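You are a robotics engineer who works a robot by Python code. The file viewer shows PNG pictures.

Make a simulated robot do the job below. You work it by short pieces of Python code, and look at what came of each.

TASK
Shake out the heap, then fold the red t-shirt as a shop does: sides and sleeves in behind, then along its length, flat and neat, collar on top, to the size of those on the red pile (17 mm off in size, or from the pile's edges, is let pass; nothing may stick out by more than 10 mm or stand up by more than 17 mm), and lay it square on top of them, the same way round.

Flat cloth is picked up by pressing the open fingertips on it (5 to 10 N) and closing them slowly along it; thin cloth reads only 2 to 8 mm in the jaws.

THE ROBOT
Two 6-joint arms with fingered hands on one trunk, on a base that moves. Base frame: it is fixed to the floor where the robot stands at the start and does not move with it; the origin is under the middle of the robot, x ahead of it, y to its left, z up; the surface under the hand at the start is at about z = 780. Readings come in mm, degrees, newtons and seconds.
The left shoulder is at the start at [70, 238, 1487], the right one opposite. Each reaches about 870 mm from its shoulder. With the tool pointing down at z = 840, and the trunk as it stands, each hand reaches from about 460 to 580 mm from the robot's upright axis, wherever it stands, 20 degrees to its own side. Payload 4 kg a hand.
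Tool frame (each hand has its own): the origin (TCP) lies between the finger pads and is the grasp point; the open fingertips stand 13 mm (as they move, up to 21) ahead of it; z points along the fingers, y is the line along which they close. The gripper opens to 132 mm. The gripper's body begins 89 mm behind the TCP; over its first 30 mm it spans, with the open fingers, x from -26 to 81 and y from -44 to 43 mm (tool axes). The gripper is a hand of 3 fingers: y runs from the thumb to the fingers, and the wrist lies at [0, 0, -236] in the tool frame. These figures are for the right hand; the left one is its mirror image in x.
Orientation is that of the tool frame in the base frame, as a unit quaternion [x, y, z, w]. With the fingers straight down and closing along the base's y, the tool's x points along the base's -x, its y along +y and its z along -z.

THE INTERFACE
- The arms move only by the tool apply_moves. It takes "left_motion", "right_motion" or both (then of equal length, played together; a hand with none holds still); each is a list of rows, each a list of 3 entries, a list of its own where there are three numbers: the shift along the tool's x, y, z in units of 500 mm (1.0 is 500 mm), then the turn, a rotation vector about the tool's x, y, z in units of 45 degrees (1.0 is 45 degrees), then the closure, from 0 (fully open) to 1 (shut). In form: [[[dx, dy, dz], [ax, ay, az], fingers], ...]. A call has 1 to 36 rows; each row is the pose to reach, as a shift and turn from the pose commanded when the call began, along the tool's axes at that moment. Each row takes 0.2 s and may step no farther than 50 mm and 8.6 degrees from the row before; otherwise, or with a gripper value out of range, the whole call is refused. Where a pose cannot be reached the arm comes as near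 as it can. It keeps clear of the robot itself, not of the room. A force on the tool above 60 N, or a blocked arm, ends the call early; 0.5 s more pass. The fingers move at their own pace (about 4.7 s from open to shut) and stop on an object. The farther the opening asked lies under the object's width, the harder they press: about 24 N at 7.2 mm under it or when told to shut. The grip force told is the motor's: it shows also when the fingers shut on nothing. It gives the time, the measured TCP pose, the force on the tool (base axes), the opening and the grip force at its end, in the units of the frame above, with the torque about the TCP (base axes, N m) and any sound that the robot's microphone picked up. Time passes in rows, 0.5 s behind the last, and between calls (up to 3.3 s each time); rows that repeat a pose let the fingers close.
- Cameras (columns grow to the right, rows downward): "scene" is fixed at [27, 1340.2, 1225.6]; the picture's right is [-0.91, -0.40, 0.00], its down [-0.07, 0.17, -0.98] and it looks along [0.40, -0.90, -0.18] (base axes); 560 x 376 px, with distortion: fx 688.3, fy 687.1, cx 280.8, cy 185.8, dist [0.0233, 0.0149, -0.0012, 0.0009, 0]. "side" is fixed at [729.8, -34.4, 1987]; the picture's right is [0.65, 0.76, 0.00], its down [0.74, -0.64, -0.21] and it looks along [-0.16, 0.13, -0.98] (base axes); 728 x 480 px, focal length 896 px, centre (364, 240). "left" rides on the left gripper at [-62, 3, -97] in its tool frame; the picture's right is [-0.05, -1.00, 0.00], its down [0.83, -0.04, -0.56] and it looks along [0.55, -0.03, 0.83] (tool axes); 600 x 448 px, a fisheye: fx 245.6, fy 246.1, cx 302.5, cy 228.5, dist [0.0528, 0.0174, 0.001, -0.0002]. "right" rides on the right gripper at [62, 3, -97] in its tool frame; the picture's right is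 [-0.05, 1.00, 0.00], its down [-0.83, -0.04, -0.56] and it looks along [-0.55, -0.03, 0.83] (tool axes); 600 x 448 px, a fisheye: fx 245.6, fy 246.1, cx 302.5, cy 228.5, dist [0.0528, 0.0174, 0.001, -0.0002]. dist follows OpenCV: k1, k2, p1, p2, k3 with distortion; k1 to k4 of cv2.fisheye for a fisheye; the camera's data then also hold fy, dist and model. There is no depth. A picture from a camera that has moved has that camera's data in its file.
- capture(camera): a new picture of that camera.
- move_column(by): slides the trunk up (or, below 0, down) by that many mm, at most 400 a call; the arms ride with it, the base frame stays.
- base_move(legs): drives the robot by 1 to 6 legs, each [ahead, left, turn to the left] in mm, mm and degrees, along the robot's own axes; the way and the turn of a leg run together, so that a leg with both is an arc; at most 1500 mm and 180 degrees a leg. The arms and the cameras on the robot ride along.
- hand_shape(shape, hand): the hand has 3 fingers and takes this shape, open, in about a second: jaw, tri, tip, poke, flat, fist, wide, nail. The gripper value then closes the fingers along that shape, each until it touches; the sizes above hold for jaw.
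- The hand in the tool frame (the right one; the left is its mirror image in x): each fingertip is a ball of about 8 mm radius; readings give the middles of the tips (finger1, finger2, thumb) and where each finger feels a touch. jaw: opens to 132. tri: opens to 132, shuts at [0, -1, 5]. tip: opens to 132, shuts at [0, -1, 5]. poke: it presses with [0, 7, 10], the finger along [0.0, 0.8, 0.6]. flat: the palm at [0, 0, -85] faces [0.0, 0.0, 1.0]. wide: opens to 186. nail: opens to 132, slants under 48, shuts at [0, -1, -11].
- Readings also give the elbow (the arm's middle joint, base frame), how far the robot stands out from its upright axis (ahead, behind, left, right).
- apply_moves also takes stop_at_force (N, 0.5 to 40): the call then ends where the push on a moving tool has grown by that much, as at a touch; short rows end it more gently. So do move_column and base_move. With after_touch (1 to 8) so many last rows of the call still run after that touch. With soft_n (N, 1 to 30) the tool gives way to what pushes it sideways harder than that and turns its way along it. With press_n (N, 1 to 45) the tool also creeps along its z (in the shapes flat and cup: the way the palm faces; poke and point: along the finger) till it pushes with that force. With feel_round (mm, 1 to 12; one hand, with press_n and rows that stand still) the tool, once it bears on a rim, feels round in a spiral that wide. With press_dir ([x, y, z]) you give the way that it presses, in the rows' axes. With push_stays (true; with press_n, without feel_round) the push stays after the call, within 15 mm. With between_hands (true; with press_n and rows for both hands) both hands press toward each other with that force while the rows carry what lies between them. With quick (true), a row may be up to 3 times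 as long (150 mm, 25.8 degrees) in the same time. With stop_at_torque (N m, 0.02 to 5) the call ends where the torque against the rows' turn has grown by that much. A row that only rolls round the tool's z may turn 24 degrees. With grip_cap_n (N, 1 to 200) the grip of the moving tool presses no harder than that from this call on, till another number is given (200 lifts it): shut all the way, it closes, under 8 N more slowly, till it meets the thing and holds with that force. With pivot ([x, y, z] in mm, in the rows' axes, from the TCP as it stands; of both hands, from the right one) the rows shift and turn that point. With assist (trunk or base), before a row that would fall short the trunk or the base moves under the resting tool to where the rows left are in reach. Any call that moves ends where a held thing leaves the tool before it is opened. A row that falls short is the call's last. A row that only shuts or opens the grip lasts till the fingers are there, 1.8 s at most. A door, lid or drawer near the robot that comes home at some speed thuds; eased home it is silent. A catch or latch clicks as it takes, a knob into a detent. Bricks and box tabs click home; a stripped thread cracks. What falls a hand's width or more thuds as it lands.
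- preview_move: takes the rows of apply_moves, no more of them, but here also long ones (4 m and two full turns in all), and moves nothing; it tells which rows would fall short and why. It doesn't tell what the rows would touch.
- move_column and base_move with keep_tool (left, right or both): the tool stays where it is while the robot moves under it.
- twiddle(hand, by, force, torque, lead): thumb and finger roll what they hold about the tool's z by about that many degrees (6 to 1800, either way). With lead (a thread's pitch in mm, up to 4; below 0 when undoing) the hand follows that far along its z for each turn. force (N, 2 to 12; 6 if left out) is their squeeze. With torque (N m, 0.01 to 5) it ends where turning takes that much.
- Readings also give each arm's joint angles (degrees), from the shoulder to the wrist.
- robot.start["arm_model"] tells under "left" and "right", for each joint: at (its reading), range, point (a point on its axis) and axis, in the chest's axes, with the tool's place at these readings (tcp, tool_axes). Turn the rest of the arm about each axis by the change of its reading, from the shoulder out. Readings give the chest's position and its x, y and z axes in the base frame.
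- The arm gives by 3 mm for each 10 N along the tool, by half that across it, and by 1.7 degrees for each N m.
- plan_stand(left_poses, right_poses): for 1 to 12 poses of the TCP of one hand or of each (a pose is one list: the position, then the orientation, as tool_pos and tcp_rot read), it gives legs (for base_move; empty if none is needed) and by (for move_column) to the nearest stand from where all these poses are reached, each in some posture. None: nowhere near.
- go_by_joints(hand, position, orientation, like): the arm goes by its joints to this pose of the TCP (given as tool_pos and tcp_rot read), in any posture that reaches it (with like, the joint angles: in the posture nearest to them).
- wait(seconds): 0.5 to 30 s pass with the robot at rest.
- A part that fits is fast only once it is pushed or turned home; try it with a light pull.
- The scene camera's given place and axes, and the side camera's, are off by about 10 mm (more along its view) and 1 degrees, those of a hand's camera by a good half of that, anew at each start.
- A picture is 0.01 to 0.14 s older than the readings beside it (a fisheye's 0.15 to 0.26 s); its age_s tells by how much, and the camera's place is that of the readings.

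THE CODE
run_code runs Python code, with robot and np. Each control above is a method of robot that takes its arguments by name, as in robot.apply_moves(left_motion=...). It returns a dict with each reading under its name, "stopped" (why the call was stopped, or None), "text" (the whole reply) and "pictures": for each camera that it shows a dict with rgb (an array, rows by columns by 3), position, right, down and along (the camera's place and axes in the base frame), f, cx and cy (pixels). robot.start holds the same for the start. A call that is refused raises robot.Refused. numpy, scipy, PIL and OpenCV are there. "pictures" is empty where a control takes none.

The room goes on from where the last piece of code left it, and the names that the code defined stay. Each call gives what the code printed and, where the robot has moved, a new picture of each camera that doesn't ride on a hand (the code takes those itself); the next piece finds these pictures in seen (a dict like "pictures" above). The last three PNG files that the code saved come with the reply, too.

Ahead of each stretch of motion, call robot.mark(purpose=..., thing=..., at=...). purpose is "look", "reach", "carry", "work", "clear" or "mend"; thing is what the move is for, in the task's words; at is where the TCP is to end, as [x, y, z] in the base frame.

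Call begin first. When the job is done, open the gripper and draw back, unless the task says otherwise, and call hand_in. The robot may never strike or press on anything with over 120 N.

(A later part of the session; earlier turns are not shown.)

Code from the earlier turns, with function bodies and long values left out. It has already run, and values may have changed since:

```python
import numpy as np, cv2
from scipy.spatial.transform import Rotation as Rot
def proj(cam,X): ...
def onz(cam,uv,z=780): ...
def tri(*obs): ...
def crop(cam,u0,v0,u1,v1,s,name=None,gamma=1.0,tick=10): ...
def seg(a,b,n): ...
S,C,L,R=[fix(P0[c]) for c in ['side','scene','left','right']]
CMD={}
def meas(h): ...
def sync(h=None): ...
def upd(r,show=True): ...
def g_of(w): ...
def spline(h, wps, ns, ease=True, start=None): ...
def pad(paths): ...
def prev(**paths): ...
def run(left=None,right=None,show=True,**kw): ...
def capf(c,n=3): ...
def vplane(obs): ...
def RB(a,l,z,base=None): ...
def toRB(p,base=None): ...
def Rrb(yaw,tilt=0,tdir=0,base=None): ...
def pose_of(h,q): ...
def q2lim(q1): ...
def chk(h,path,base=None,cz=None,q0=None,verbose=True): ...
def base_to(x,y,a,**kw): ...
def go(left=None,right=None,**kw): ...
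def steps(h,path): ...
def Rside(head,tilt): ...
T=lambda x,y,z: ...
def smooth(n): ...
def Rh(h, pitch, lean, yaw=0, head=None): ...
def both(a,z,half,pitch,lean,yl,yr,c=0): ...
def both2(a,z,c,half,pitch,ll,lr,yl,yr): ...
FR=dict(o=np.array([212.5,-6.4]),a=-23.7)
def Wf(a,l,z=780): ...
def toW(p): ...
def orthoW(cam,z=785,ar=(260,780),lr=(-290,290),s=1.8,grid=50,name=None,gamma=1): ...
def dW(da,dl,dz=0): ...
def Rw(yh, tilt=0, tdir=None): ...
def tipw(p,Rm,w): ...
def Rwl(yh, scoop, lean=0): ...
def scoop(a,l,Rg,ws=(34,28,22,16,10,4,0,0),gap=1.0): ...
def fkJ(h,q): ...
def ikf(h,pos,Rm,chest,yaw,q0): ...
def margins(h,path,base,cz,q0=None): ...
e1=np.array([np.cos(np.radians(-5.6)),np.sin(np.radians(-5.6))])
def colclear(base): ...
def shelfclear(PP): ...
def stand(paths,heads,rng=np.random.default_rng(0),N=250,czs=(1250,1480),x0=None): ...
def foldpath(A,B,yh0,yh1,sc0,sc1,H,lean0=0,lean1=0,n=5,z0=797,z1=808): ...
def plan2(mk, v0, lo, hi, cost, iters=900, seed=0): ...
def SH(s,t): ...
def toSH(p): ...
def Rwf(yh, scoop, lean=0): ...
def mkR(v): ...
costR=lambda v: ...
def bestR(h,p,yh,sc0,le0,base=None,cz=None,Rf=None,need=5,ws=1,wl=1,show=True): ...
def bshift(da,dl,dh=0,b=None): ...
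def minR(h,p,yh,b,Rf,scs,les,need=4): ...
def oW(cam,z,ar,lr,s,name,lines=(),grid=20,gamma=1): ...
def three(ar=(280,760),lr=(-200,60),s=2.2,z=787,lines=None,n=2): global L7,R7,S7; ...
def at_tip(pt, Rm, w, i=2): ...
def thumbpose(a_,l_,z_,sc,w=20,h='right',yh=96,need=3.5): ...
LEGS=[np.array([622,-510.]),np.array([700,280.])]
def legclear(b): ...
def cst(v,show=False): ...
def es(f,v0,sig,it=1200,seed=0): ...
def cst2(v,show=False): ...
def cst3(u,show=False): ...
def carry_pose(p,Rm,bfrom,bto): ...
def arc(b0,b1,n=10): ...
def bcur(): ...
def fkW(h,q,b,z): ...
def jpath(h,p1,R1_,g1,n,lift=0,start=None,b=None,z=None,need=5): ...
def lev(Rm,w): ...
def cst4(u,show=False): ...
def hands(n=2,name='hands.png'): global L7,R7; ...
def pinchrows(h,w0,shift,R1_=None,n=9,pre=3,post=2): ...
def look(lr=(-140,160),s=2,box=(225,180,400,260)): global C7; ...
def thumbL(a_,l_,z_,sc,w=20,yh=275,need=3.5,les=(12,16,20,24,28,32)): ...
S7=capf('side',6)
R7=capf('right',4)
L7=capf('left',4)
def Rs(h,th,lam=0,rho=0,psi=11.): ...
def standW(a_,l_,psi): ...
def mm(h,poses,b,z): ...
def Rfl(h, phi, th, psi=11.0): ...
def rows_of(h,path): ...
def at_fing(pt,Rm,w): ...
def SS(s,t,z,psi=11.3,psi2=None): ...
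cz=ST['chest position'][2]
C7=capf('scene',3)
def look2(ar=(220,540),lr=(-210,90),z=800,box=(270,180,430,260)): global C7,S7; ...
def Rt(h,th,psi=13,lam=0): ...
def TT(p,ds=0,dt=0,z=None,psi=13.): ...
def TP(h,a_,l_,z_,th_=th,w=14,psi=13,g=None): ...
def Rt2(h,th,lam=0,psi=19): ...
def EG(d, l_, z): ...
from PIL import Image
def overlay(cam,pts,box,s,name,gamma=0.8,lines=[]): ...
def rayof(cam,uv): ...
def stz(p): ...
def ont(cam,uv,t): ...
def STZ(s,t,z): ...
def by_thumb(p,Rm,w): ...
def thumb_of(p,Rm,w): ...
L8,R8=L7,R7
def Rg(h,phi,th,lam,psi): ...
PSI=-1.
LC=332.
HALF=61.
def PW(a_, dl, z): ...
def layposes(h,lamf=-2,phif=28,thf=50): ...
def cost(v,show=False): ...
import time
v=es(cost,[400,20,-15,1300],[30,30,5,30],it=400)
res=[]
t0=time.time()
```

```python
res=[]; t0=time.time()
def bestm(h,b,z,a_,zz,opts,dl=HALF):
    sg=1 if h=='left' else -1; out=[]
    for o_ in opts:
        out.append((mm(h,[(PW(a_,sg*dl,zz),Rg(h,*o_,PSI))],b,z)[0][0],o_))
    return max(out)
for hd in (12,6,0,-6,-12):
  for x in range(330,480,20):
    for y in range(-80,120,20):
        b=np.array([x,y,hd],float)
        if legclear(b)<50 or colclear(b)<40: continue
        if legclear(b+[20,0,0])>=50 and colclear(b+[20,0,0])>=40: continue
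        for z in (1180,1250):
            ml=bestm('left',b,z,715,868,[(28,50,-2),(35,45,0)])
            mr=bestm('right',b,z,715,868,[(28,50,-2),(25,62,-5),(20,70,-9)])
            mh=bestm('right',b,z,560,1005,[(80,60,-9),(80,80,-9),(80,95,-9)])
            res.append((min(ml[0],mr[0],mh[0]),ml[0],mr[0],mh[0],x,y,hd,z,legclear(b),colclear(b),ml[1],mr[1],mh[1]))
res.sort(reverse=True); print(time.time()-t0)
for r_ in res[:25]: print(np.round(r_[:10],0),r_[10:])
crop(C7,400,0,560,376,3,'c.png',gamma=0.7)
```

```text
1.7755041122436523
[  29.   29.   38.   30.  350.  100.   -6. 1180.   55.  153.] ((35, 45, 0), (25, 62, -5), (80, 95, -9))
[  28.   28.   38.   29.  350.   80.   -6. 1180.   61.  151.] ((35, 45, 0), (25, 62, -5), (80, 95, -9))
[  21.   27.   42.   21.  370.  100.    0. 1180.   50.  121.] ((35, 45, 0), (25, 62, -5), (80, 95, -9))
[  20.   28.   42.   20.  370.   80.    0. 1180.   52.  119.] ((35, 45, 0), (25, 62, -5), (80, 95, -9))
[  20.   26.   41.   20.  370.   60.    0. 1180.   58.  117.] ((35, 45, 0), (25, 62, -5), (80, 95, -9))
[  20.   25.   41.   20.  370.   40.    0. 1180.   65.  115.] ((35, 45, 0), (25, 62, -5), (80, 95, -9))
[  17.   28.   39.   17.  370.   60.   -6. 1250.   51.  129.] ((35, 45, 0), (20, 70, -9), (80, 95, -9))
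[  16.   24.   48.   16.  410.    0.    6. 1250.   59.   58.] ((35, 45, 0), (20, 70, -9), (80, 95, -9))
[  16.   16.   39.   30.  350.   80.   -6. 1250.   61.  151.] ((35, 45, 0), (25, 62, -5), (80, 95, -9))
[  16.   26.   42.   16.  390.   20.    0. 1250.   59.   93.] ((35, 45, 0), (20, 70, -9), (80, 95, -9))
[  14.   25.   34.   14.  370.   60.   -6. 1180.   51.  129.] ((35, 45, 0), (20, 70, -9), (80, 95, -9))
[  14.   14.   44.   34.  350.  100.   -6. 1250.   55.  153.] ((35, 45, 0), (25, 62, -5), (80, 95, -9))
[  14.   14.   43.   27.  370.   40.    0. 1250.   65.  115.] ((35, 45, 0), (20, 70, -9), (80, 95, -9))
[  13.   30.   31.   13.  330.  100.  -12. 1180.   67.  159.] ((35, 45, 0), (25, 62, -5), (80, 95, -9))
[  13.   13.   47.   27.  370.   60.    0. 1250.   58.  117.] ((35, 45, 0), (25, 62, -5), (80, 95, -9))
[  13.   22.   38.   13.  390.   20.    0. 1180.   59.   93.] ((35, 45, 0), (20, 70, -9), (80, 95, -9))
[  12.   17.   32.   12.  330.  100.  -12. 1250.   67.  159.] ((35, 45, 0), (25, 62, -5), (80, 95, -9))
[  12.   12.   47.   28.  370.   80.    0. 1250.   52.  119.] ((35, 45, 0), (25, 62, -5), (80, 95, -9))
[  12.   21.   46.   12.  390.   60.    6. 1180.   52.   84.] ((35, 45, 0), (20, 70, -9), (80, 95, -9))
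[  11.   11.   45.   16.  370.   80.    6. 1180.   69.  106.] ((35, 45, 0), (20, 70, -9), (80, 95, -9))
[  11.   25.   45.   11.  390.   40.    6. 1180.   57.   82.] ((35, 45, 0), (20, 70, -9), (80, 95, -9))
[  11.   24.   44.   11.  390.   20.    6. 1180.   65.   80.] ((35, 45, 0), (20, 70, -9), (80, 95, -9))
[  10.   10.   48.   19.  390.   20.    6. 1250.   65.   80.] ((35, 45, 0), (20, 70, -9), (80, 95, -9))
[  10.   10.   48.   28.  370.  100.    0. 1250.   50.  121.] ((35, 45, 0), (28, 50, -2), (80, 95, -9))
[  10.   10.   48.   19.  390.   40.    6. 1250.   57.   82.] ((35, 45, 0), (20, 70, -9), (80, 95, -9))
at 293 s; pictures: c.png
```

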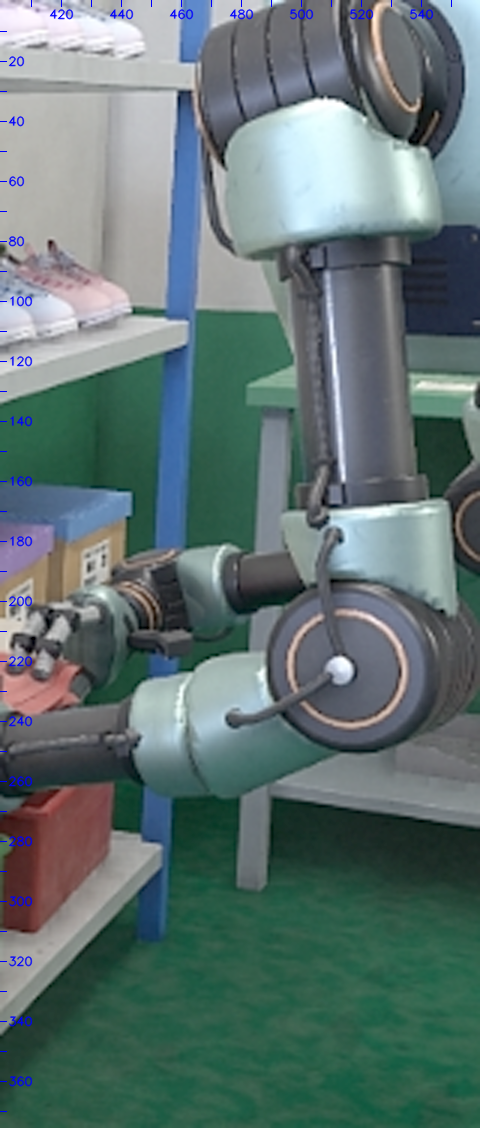

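```python
OR={'left':dict(th=[90,86,70,52,46],lam=[-9,-9,-6,-2,0],phi=[88,82,60,38,30]),
    'right':dict(th=[95,92,80,64,58],lam=[-9,-9,-8,-6,-5],phi=[88,82,60,36,27])}
def layposes(h):
    sg=1 if h=='left' else -1; o_=OR[h]
    Rr=[Rg(h,p_,t_,l_,PSI) for p_,t_,l_ in zip(o_['phi'],o_['th'],o_['lam'])]
    pos=[PW(545,sg*HALF,1040),PW(560,sg*HALF,1005),PW(630,sg*HALF,960),PW(690,sg*HALF,900),PW(715,sg*HALF,872)]
    return list(zip(pos,Rr))+[(PW(715,sg*(HALF+50),875),Rr[-1]),(PW(695,sg*(HALF+65),930),Rr[-1])]
def lowarm(PP):
    pts=np.concatenate([PP[:,2]+(PP[:,3]-PP[:,2])*t for t in(0,1)]+[PP[:,3]+(PP[:,4]-PP[:,3])*t for t in(.5,1)])
    return pts[:,2].min()-60-780
def cost(v,show=False):
    b=np.array(v[:3]); ms=[mm(h,layposes(h),b,v[3]) for h in('left','right')]
    m=min(x[0].min() for x in ms); la=min(lowarm(x[1]) for x in ms)
    if show:
        for x in ms: print(x[0].round(0)); print(x[2].round(0)); print('u max',(x[1][:,:,:2]@e1).max().round(0),'low',lowarm(x[1]))
        print('leg',legclear(b),'col',colclear(b))
    return -min(m,22)+max(0,58-legclear(b))+max(0,45-colclear(b))+max(0,60-la)+0.01*np.hypot(*(b[:2]-bcur()[:2]))+0.01*abs(v[3]-cz)
v=es(cost,[350,80,-6,1200],[15,20,4,20],it=500); print(v.round(1)); print(cost(v,True))
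```

```text
[ 352.1   75.6   -9.4 1249. ]
[ 3.  5. 16. 27. 20.  6. 22.]
[[  33.   18.    0.   74.  103. -112.   17.]
 [  32.   16.    0.   69.   98. -110.   18.]
 [  36.   13.    0.   60.   86.  -99.   34.]
 [  41.    8.    0.   53.   65.  -88.   52.]
 [  46.    5.    0.   42.   56.  -84.   54.]
 [  54.    9.    0.   28.   59.  -84.   47.]
 [  47.   12.    0.   50.   61.  -93.   59.]]
u max 1014.0 low 156.62742291026507
[ 3.  7. 16. 17. 21. 38. 34.]
[[  9.  -9.   0. 112.  69. -89.  33.]
 [  7.  -7.   0. 107.  70. -85.  34.]
 [ 12.  -4.   0.  95.  68. -75.  52.]
 [ 19.  -5.   0.  83.  54. -72.  77.]
 [ 25.  -5.   0.  74.  49. -72.  84.]
 [ 22.   2.   0.  79.  55. -74.  85.]
 [ 20.   3.   0.  92.  55. -81.  94.]]
u max 897.0 low 97.95830169017859
leg 57.98791103025357 col 140.5919922308816
0.7083509158947395
at 293 s; pictures: none, as the robot has not moved
```

```python
OR={'left':dict(th=[76,74,62,49,44],lam=[-9,-9,-6,-1,1],phi=[88,82,60,39,31]),
    'right':dict(th=[97,94,82,66,58],lam=[-9,-9,-8,-6,-5],phi=[88,82,60,36,27])}
for sd in (0,1,2):
    v=es(cost,[350,85,-6,1220],[15,20,4,20],it=1500,seed=sd); print(v.round(1),round(cost(v),1))
print(cost(v,True))
print(cost([352,78,-7,cz],True))
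```

```text
[ 351.8   78.9   -7.4 1223.1] -13.3
[ 349.7   83.1   -7.8 1219.8] -13.6
[ 349.9   82.5   -7.8 1220.7] -13.6
[18. 17. 21. 27. 27. 17. 22.]
[[ 26.  20.   0.  90. 103. -97.  28.]
 [ 26.  17.   0.  85.  98. -98.  28.]
 [ 33.  11.   0.  74.  81. -94.  44.]
 [ 40.   5.   0.  60.  61. -88.  57.]
 [ 45.   2.   0.  49.  53. -84.  59.]
 [ 51.   7.   0.  39.  57. -85.  53.]
 [ 48.  10.   0.  55.  59. -93.  63.]]
u max 1006.0 low 121.23686105057038
[18. 21. 28. 29. 29. 39. 33.]
[[ 12.  -4.   0. 114.  74. -89.  39.]
 [ 10.  -3.   0. 109.  74. -85.  39.]
 [ 14.  -0.   0.  98.  72. -76.  56.]
 [ 20.  -1.   0.  86.  58. -73.  80.]
 [ 25.  -2.   0.  79.  50. -74.  89.]
 [ 22.   5.   0.  83.  57. -76.  90.]
 [ 21.   7.   0.  96.  57. -82.  99.]]
u max 897.0 low 71.19301037820185
leg 58.03777121096081 col 146.98082420023593
-13.618321423736882
[17. 16. 22. 29. 21.  8. 24.]
[[ 25.  18.   0.  87. 101. -98.  23.]
 [ 25.  16.   0.  81.  96. -99.  24.]
 [ 32.  10.   0.  70.  80. -93.  40.]
 [ 40.   4.   0.  55.  61. -86.  52.]
 [ 46.   2.   0.  43.  53. -81.  54.]
 [ 53.   6.   0.  30.  57. -81.  47.]
 [ 47.   9.   0.  51.  58. -91.  59.]]
u max 1006.0 low 144.65879942185245
[19. 22. 29. 29. 29. 42. 36.]
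[[  9.  -3.   0. 113.  74. -87.  34.]
 [  7.  -2.   0. 107.  75. -83.  34.]
 [ 12.   0.   0.  95.  73. -74.  52.]
 [ 18.  -1.   0.  84.  59. -71.  76.]
 [ 23.  -2.   0.  77.  51. -71.  86.]
 [ 20.   5.   0.  81.  58. -73.  87.]
 [ 18.   8.   0.  94.  58. -79.  96.]]
u max 897.0 low 95.32425382426788
leg 58.56738321436052 col 146.2284438119629
-4.412312632269707
at 293 s; pictures: none, as the robot has not moved
```

```python
crop(C7,0,120,140,350,5,'c.png',gamma=0.9)
crop(R8,340,150,460,260,8,'a.png',gamma=0.9)
crop(S7,600,180,728,400,5,'b.png',gamma=0.9)
BP=np.array([352,78,-7.])
print(mm('left',layposes('left'),BP,cz)[1][:,2:6].round(0))
```

```text
[[[ 613.  387.  987.]
  [ 718.  385.  998.]
  [ 916.  364. 1079.]
  [ 905.  311. 1070.]]

 [[ 616.  374.  985.]
  [ 721.  374.  987.]
  [ 925.  358. 1051.]
  [ 916.  305. 1040.]]

 [[ 645.  338.  998.]
  [ 750.  336.  991.]
  [ 959.  323. 1037.]
  [ 957.  271. 1019.]]

 [[ 676.  300. 1024.]
  [ 779.  294. 1003.]
  [ 992.  276. 1023.]
  [ 994.  230.  994.]]

 [[ 698.  283. 1050.]
  [ 798.  274. 1019.]
  [1011.  252. 1016.]
  [1015.  208.  982.]]

 [[ 722.  305. 1084.]
  [ 819.  304. 1043.]
  [1032.  297. 1019.]
  [1036.  254.  985.]]

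 [[ 704.  323. 1057.]
  [ 808.  324. 1043.]
  [1021.  319. 1074.]
  [1024.  276. 1040.]]]
at 293 s; pictures: c.png, a.png, b.png
```

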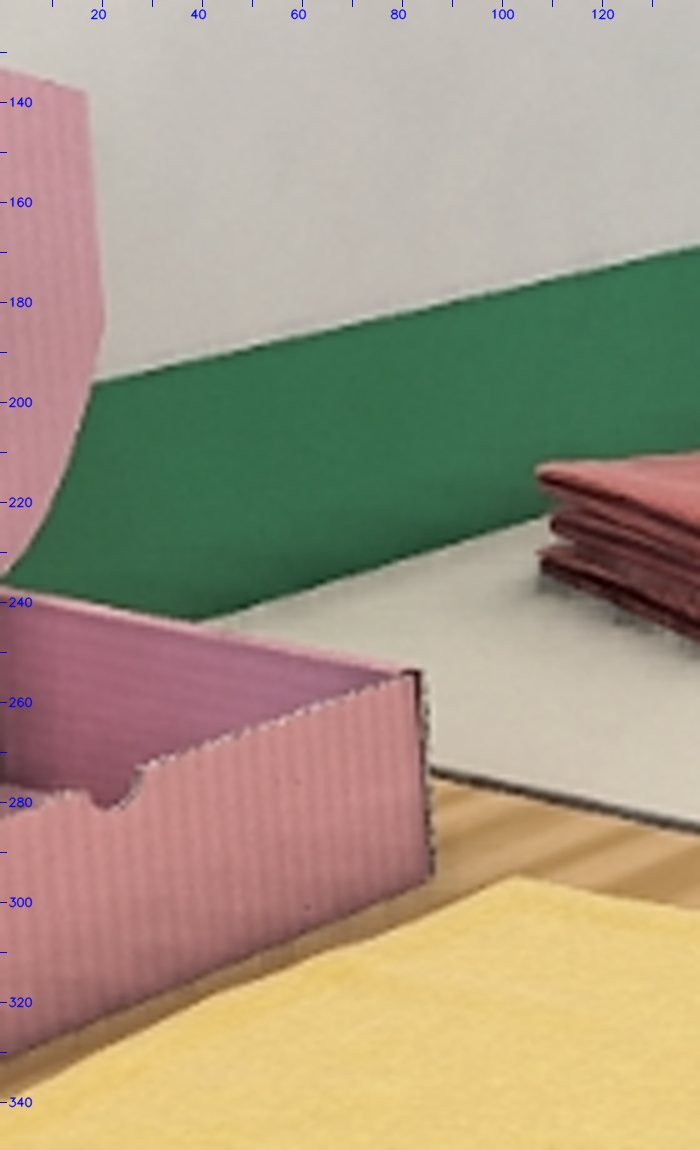

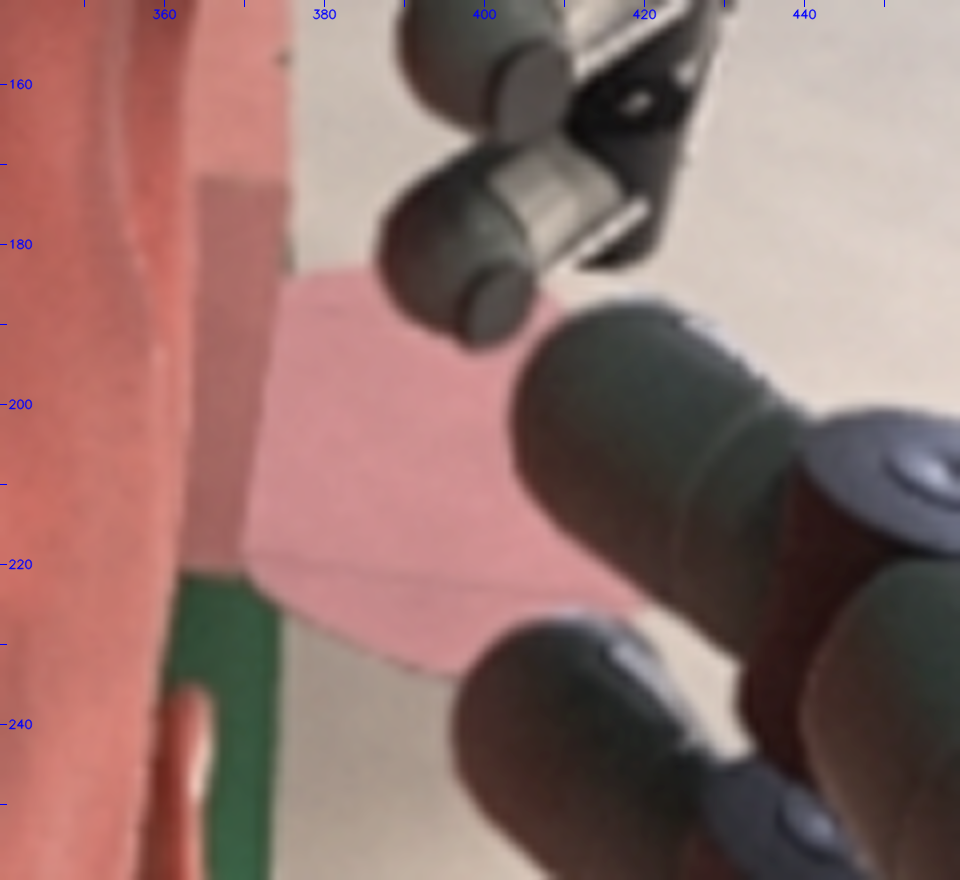

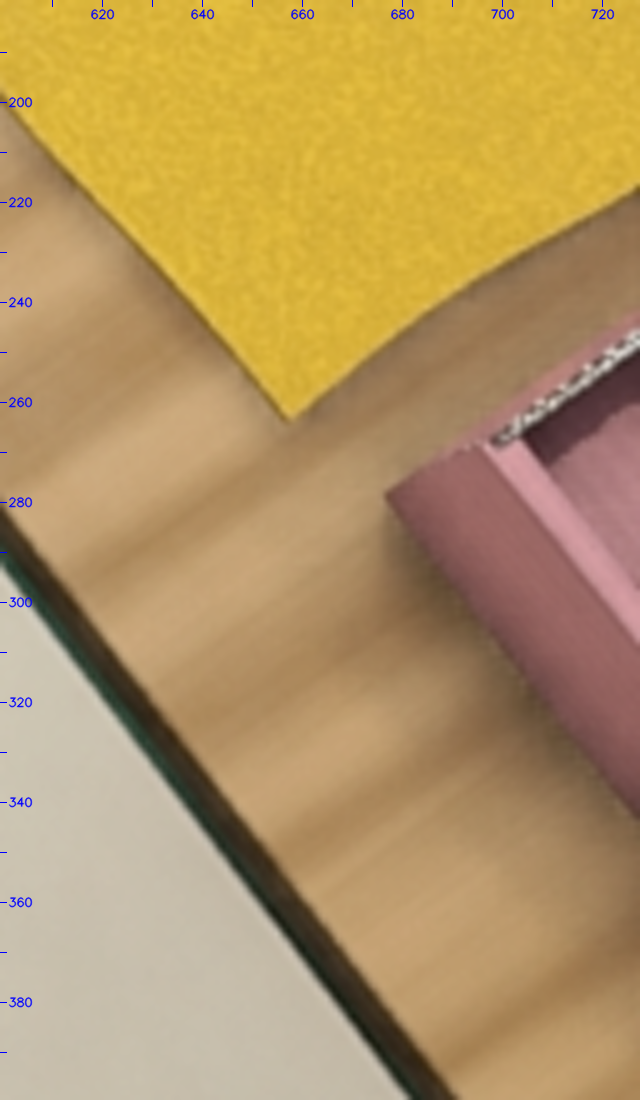

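```python
print('lid flap',tri((C7,(20,184)),(R8,(395,234))))
print('box corner',onz(S7,(677,278),780))
b0=bcur(); print(b0,[round(legclear(b)) for b in arc(b0,BP)],[round(colclear(b)) for b in arc(b0,BP)])
PL={}
for h,sg in(('left',1),('right',-1)):
    pc,Rc=carry_pose(*layposes(h)[0],BP,b0); print(h,'carry',stz(pc).round(0))
    s0,t0,z0=stz(CMD[h][0])
    thh=OR[h]['th'][0]
    wps=[(STZ(s0+4,t0,z0+40),Rg(h,160,97,-9,19),1.),
         (STZ(s0+34,t0,z0+105),Rg(h,130,97-(97-thh)*.3,-9,19),1.),
         (STZ(s0+80,t0+2,z0+165),Rg(h,103,97-(97-thh)*.6,-9,18),1.)]
    PL[h]=[wps,pc,Rc]
    print(mm(h,[(w[0],w[1]) for w in wps]+[(pc,Rc)],b0,cz)[0].round(0))
```

```text
lid flap (array([1061.96167692,  333.56937959,  958.42318104]), array([2., 2.]))
box corner [843.66659722 414.29210795 780.        ]
[  67.7 -111.3  -12. ] [357, 338, 322, 295, 261, 227, 193, 159, 125, 92, 59] [400, 373, 347, 322, 296, 271, 245, 220, 195, 171, 146]
left carry [ 133.   25. 1040.]
[41. 36. 33. 17.]
right carry [  82.  -86. 1040.]
[25. 18. 12. 19.]
at 293 s; pictures: none, as the robot has not moved
```

```python
crop(R7,330,150,440,240,10,'a.png',gamma=1.3)
print('box corner scene',onz(C7,(86,294),780),'side',onz(S7,(677,278),780))
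print('tri top corner',tri((C7,(83,254)),(S7,(696,268))))
print('tri bottom corner',tri((C7,(86,294)),(S7,(677,278))))
print('yellow corner',onz(C7,(103,295),781),onz(S7,(657,263),781),tri((C7,(103,295)),(S7,(657,263))))
print('R8 top corner',proj(R8,np.array([[844,414,850.],[844,414,780.]])))
Image.fromarray(np.hstack([L['rgb'],R['rgb']])).save('b.png')
```

```text
box corner scene [851.53205225 404.2217277  780.        ] side [843.66659722 414.29210795 780.        ]
tri top corner (array([842.95275602, 413.51170684, 860.07783851]), array([1.2, 1.2]))
tri bottom corner (array([843.49138402, 412.98480509, 784.15075033]), array([0.3, 0.3]))
yellow corner [817.7833843  398.00043959 781.        ] [810.92359917 407.75861136 781.        ] (array([810.69373055, 406.39724583, 784.94779975]), array([0.1, 0.1]))
R8 top corner [[374.81425152 172.99286839]
 [355.40319443 171.03273315]]
at 293 s; pictures: a.png, b.png
```

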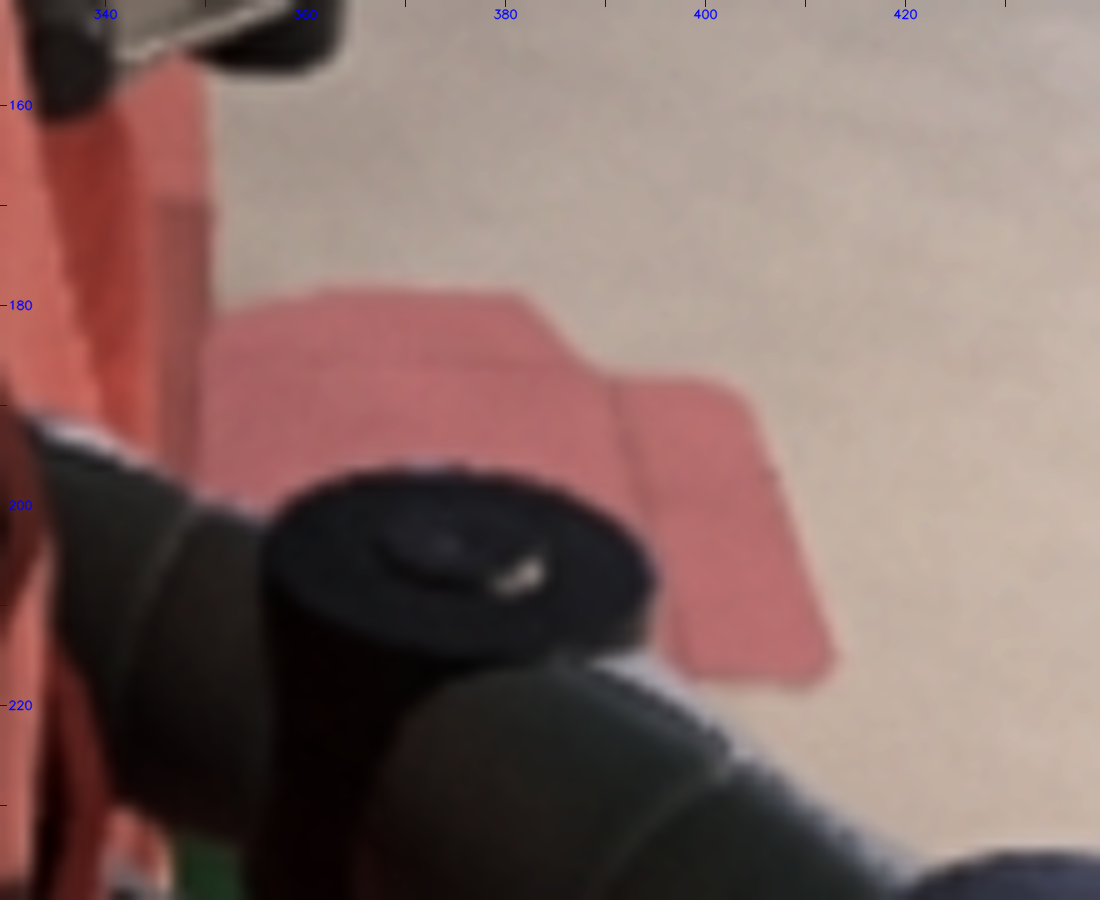

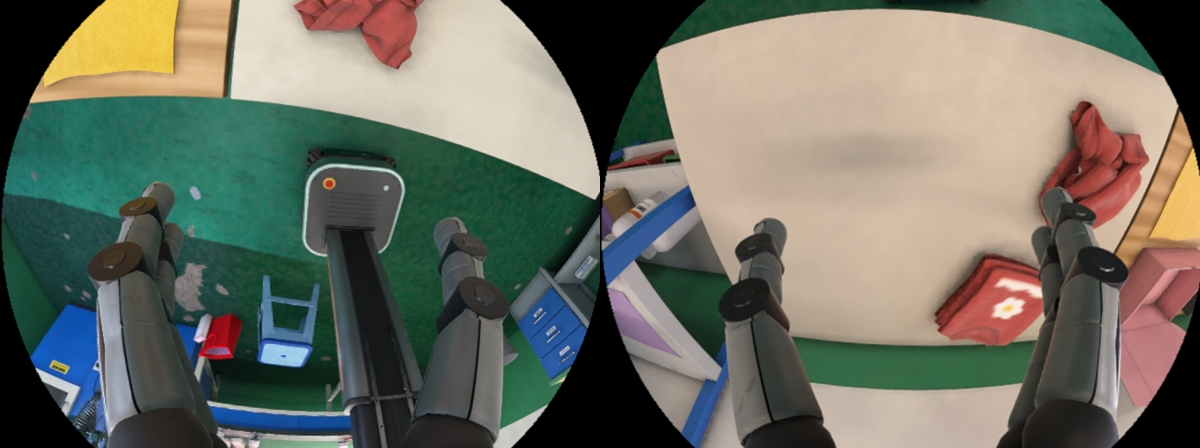

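```python
LID=np.array([[1050,385,865],[1056,355,910],[1060,334,958],[1064,334,1000],[1068,336,1035],[1072,390,1060],[1080,395,1120],[1056,390,930],[1062,390,1000]],float)
def lidclear(PP):
    pts=np.concatenate([PP[:,4],PP[:,5],(PP[:,3]+PP[:,4])/2]); return np.linalg.norm(pts[:,None]-LID[None],axis=2).min()-55
OR['left']=dict(th=[74,72,58,44,38],lam=[-9,-9,-6,-1,2],phi=[88,82,60,40,33])
m,PP,Q=mm('left',layposes('left')[:5],BP,cz); print(m.round(0),[round(lidclear(PP[i:i+1])) for i in range(5)])
P={}
for h in('left','right'):
    pc,Rc=carry_pose(*layposes(h)[0],BP,b0)
    s0,t0,z0=stz(CMD[h][0]); thh=OR[h]['th'][0]
    wps=[(STZ(s0+4,t0,z0+40),Rg(h,158,97,-9,19),1.),
         (STZ(s0+32,t0,z0+105),Rg(h,128,97-(97-thh)*.3,-9,19),1.),
         (STZ(s0+76,t0+3,z0+168),Rg(h,101,97-(97-thh)*.6,-9,19),1.),(pc,Rc,1.)]
    P[h]=spline(h,wps,[4,5,5,8])
    print(h,margins(h,P[h],b0,cz)[0].round(0))
print([round(np.linalg.norm(a[0]-b[0]),1) for a,b in zip(P['left'],P['right'])])
prev(**P)
```

```text
[19. 19. 24. 31. 34.] [112, 98, 69, 60, 67]
left [43. 42. 42. 41. 40. 40. 38. 37. 36. 35. 33. 32. 31. 31. 33. 35. 33. 30.
 26. 23. 20. 19.]
right [27. 26. 26. 25. 24. 22. 21. 19. 17. 16. 14. 13. 11. 11. 14. 18. 21. 23.
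 26. 27. 22. 19.]
[np.float64(122.3), np.float64(122.3), np.float64(122.3), np.float64(122.3), np.float64(122.3), np.float64(122.3), np.float64(122.3), np.float64(122.3), np.float64(122.3), np.float64(122.2), np.float64(122.1), np.float64(122.1), np.float64(122.1), np.float64(122.4), np.float64(122.3), np.float64(121.8), np.float64(121.1), np.float64(120.5), np.float64(120.1), np.float64(120.5), np.float64(121.5), np.float64(122.0)]
left 22 max step (18.0, 6.8)
right 22 max step (17.9, 6.6)
every row is in reach
left fingertips at the last pose, as now bent (base frame): [[597.0, -107.0, 1050.0], [599.0, -103.0, 1026.0], [577.0, -99.0, 1039.0]]
right fingertips at the last pose, as now bent (base frame): [[541.0, -203.0, 1050.0], [540.0, -206.0, 1026.0], [522.0, -198.0, 1039.0]]
at 293 s; pictures: scene, side
```

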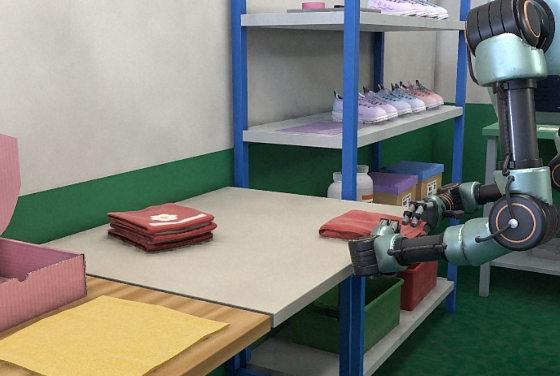

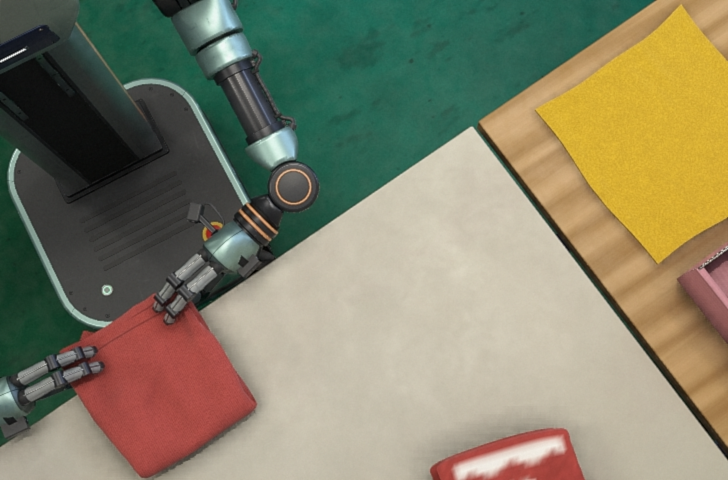

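```python
robot.mark(purpose='carry',thing='folded red t-shirt',at=[float(v) for v in layposes('right')[4][0]])
r=go(**P)
S7=capf('side',4); C7=capf('scene',4); hands(); crop(C7,240,50,460,250,5,'c.png',gamma=0.8)
```

```text
t 298.0 stopped: None base [66.7, -110.9, -12.0] chest [69.3, -111.0, 1248.8]
  left [589.6, -98.6, 1038.8] F [-2.4, -0.4, -0.9] w 9.6 gf 23.6 q [23, 19, 0, 90, 101, -95, 24]
  right [530.1, -204.4, 1039.2] F [-1.0, 0.8, 0.3] w 7.7 gf 23.9 q [8, -3, 0, 114, 74, -87, 35]
at 302 s; pictures: scene, side, hands.png, c.png
```

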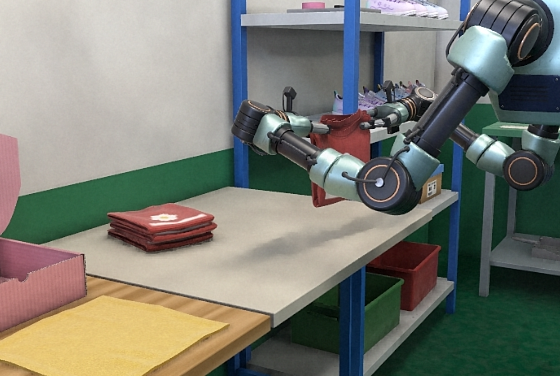

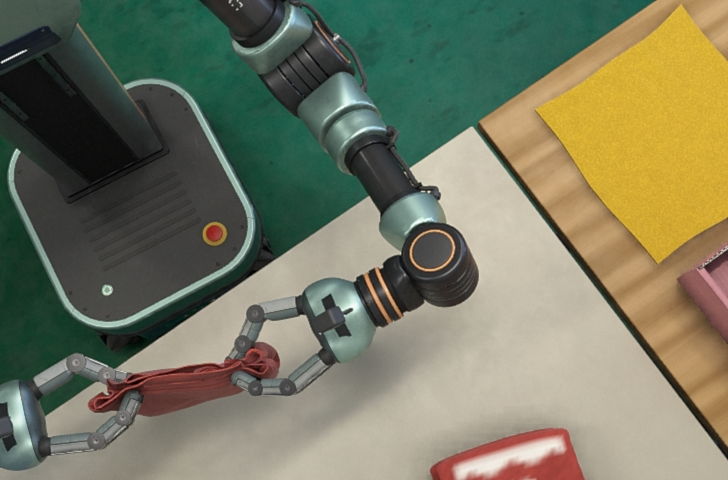

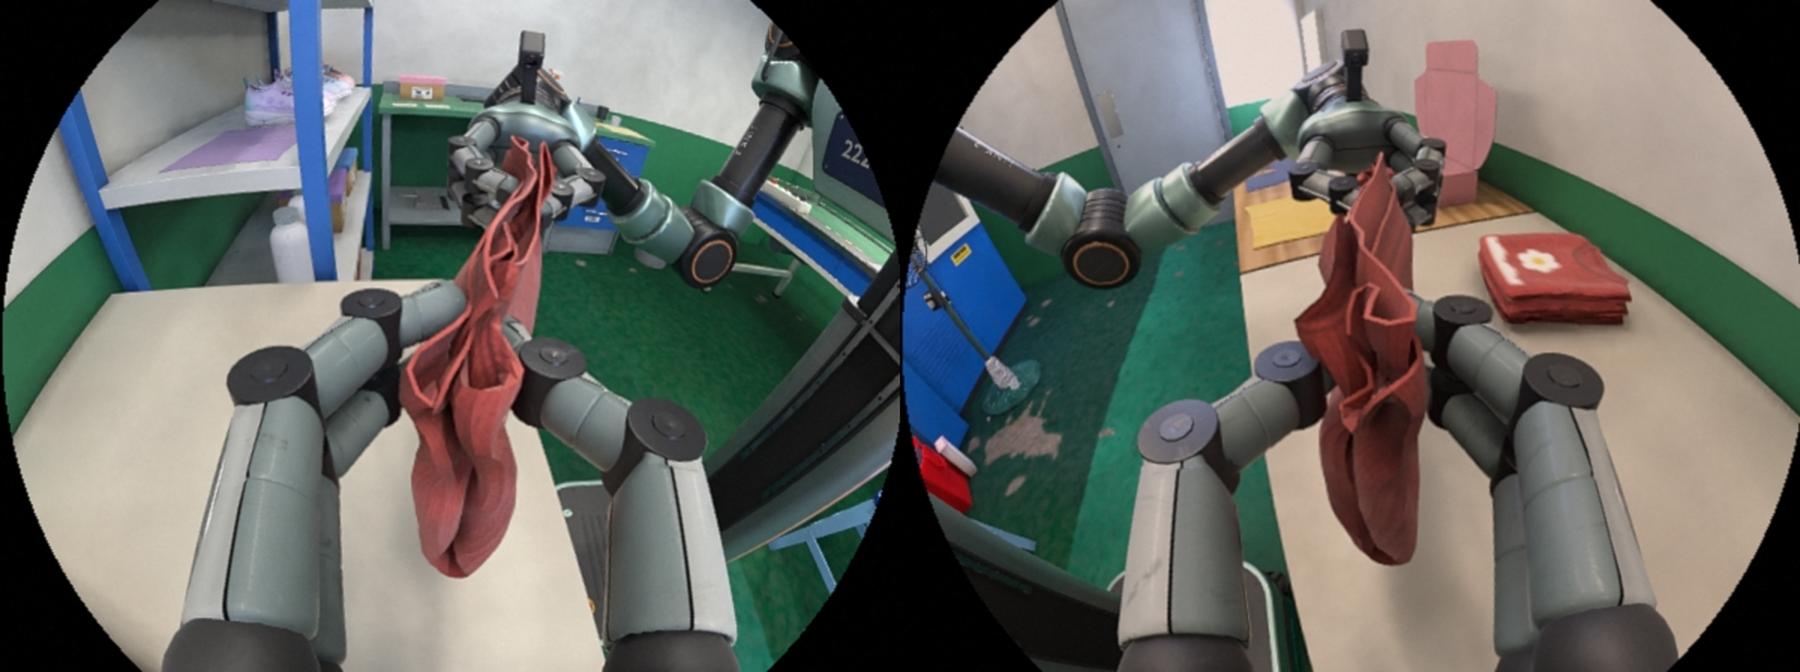

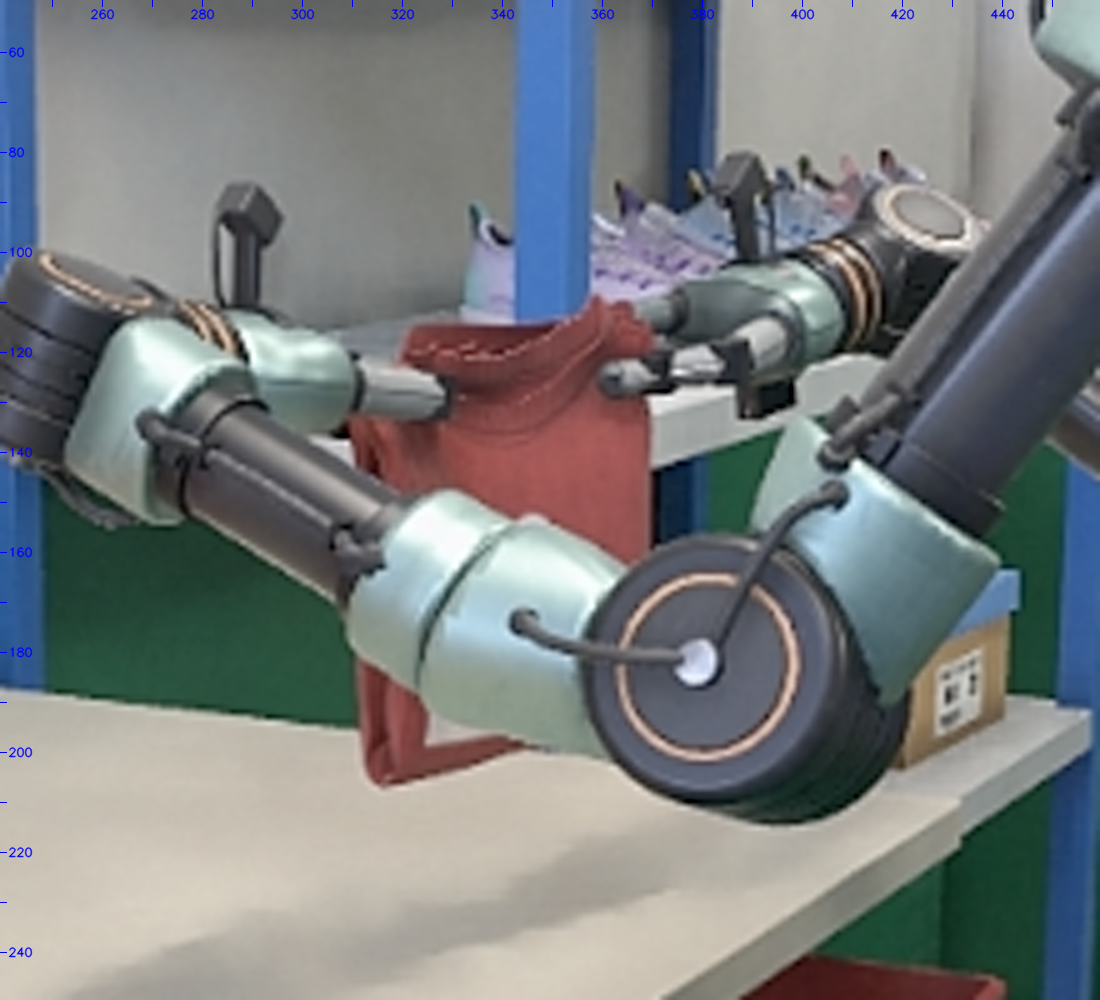

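```python
L9,R9,C9,S9=L7,R7,C7,S7
print('bottom left',tri((C9,(316,206)),(L9,(303,385))))
print('lid flap',tri((C9,(20,184)),(R9,(396,89))),tri((C9,(17,138)),(R9,(396,60))))
crop(R9,330,15,500,230,5,'a.png',gamma=0.9)
crop(S9,60,320,330,450,4,'b.png',gamma=0.8)
```

```text
bottom left (array([584.5024175 , -64.13862859, 869.92466233]), array([0.8, 0.8]))
lid flap (array([1058.64469346,  337.05872772,  956.59386454]), array([0.7, 0.7])) (array([1054.20175902,  339.20824761, 1048.33576301]), array([1.8, 1.8]))
at 302 s; pictures: a.png, b.png
```

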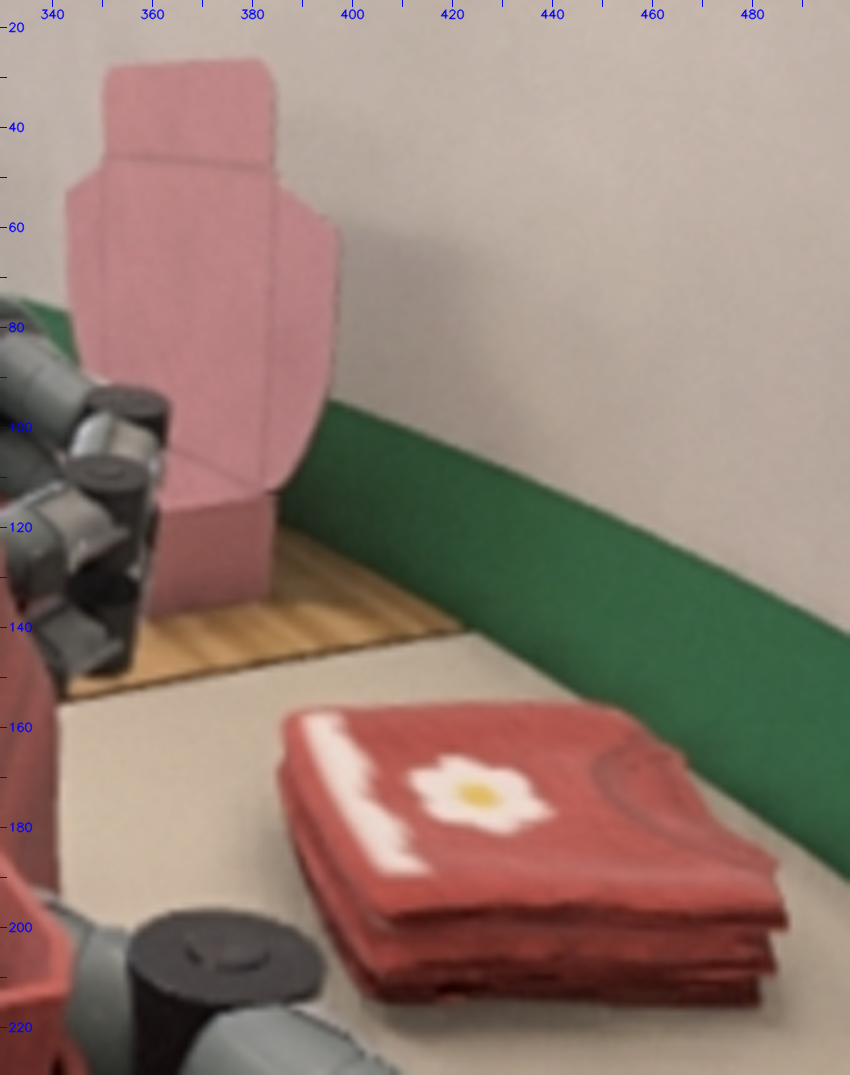

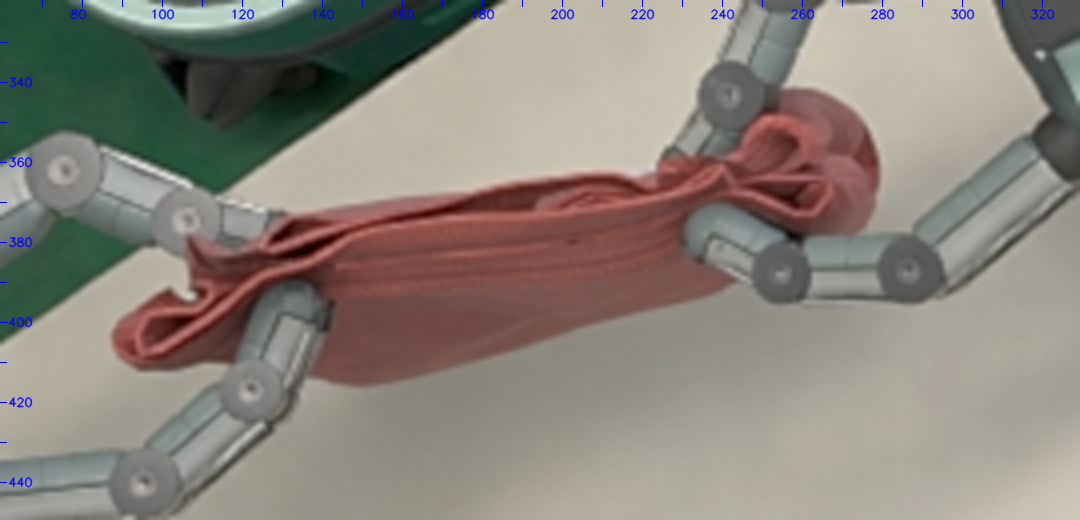

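```python
pl,pr=meas('left')[0] if False else CMD['left'][0],CMD['right'][0]
mid=(pl+pr)/2; ax=(pl-pr)/np.linalg.norm(pl-pr); nx=np.array([ax[1],-ax[0],0])
def loc(p): d=np.array(p)-mid; return np.array([d@ax,d@nx,d[2]]).round(0)
for nm,uv,z in[('collar L',(262,354),1052),('hem L',(267,367),1060),('collar R',(107,380),1055),('hem R',(87,405),1060),('hem R mid',(87,405),1030),('bot L',(279,360),875),('bot R',(150,416),875),('thumbL',(230,360),1039),('fingL',(236,378),1050),('fingR',(135,395),1050)]:
    print(nm,loc(onz(S9,uv,z)))
print(loc(tri((C9,(316,206)),(L9,(303,385)))[0]))
for h in('left','right'): print([loc(p) for p in tipw(*CMD[h],9)])
crop(L9,240,70,400,400,3.2,'a.png',gamma=0.7); crop(R9,230,80,390,400,3.2,'b.png',gamma=0.7)
```

```text
collar L [ 87. -13.  12.]
hem L [91.  2. 20.]
collar R [-75. -16.  15.]
hem R [-98.   6.  20.]
hem R mid [-107.    4.  -10.]
bot L [  88.  -18. -165.]
bot R [ -80.   20. -165.]
thumbL [ 51. -14.  -1.]
fingL [56.  7. 10.]
fingR [-50.   4.  10.]
[  89.  -22. -170.]
[array([58., 14., 11.]), array([ 62.,  12., -13.]), array([ 54., -12.,  -0.])]
[array([-57.,  12., -13.]), array([-53.,  12.,  11.]), array([-59., -14.,  -0.])]
at 302 s; pictures: a.png, b.png
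```

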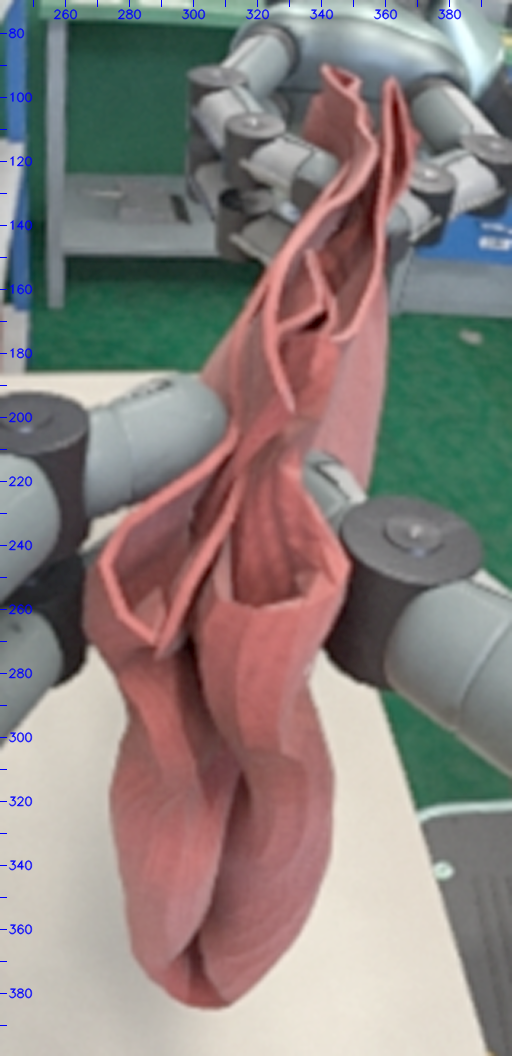

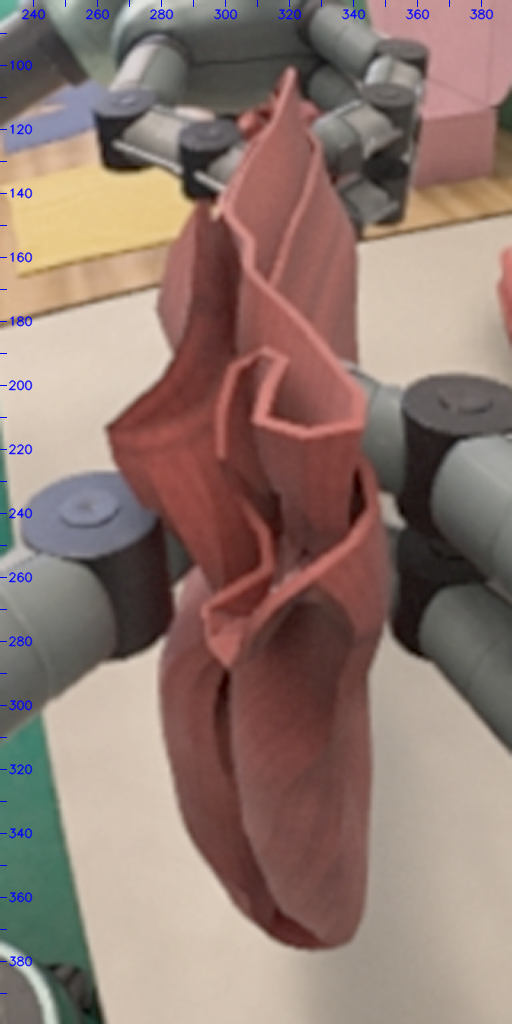

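```python
r=base_to(*BP)
print(r['text'][:1500])
S7=capf('side',4); C7=capf('scene',4); hands(); crop(C7,60,50,300,280,4.5,'c.png',gamma=0.8)
for h in('left','right'): print(h,toW(CMD[h][0]).round(1),CMD[h][0][2].round(1))
```

```text
t 306.7 stopped: None base [346.3, 76.8, -6.8] chest [351.9, 76.8, 1248.8]
  left [869.2, 133.4, 1039.0] F [-2.3, -0.5, -1.3] w 9.6 gf 23.6 q [23, 19, 0, 90, 101, -95, 24]
  right [819.4, 23.2, 1039.3] F [-1.2, 0.5, 0.8] w 7.7 gf 23.6 q [8, -3, 0, 114, 74, -87, 35]
clock: 306.7
left_tool_pos: [869.2, 133.4, 1039.0]
left_tcp_rot: [0.572, 0.504, -0.499, 0.412]
left_contact_force: [-2.3, -0.5, -1.3]
left_torque: [-0.18, -0.06, 0.29]
left_grip_width: 9.6
left_grasp_force: 23.6
left_shape: jaw
left_fingertips: [[-11.1, 7.1, 2.5], [11.9, 10.0, 4.1], [0.5, -10.3, 2.7]]
left_joint angles: [22.7, 19.2, 0.0, 90.4, 101.4, -95.4, 24.3]
left_elbow: [603.0, 391.0, 981.1]
right_tool_pos: [819.4, 23.2, 1039.3]
right_tcp_rot: [0.62, 0.438, 0.517, -0.396]
right_contact_force: [-1.2, 0.5, 0.8]
right_torque: [-0.19, -0.01, -0.23]
right_grip_width: 7.7
right_grasp_force: 23.6
right_shape: jaw
right_fingertips: [[12.0, 7.8, 4.2], [-12.8, 9.0, 4.9], [-0.4, -11.5, 3.7]]
right_joint angles: [8.1, -2.9, 0.0, 113.6, 74.5, -86.9, 34.7]
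right_elbow: [465.0, -161.0, 936.0]
trunk travel left (down, up): [-695.0, 245.0]
robot x, y, heading: [346.3, 76.8, -6.8]
stands out: [570.0, 240.0, 410.0, 300.0]
chest position: [351.9, 76.8, 1248.8]
chest axes: [[0.9927, -0.1209, -0.0025], [0.1209, 0.9927, -0.0004], [0.0026, 0.0001, 1.0]]
left [545.1 392. ] 1039.0
right [543.8 271. ] 1039.3
at 308 s; pictures: scene, side, hands.png, c.png
```

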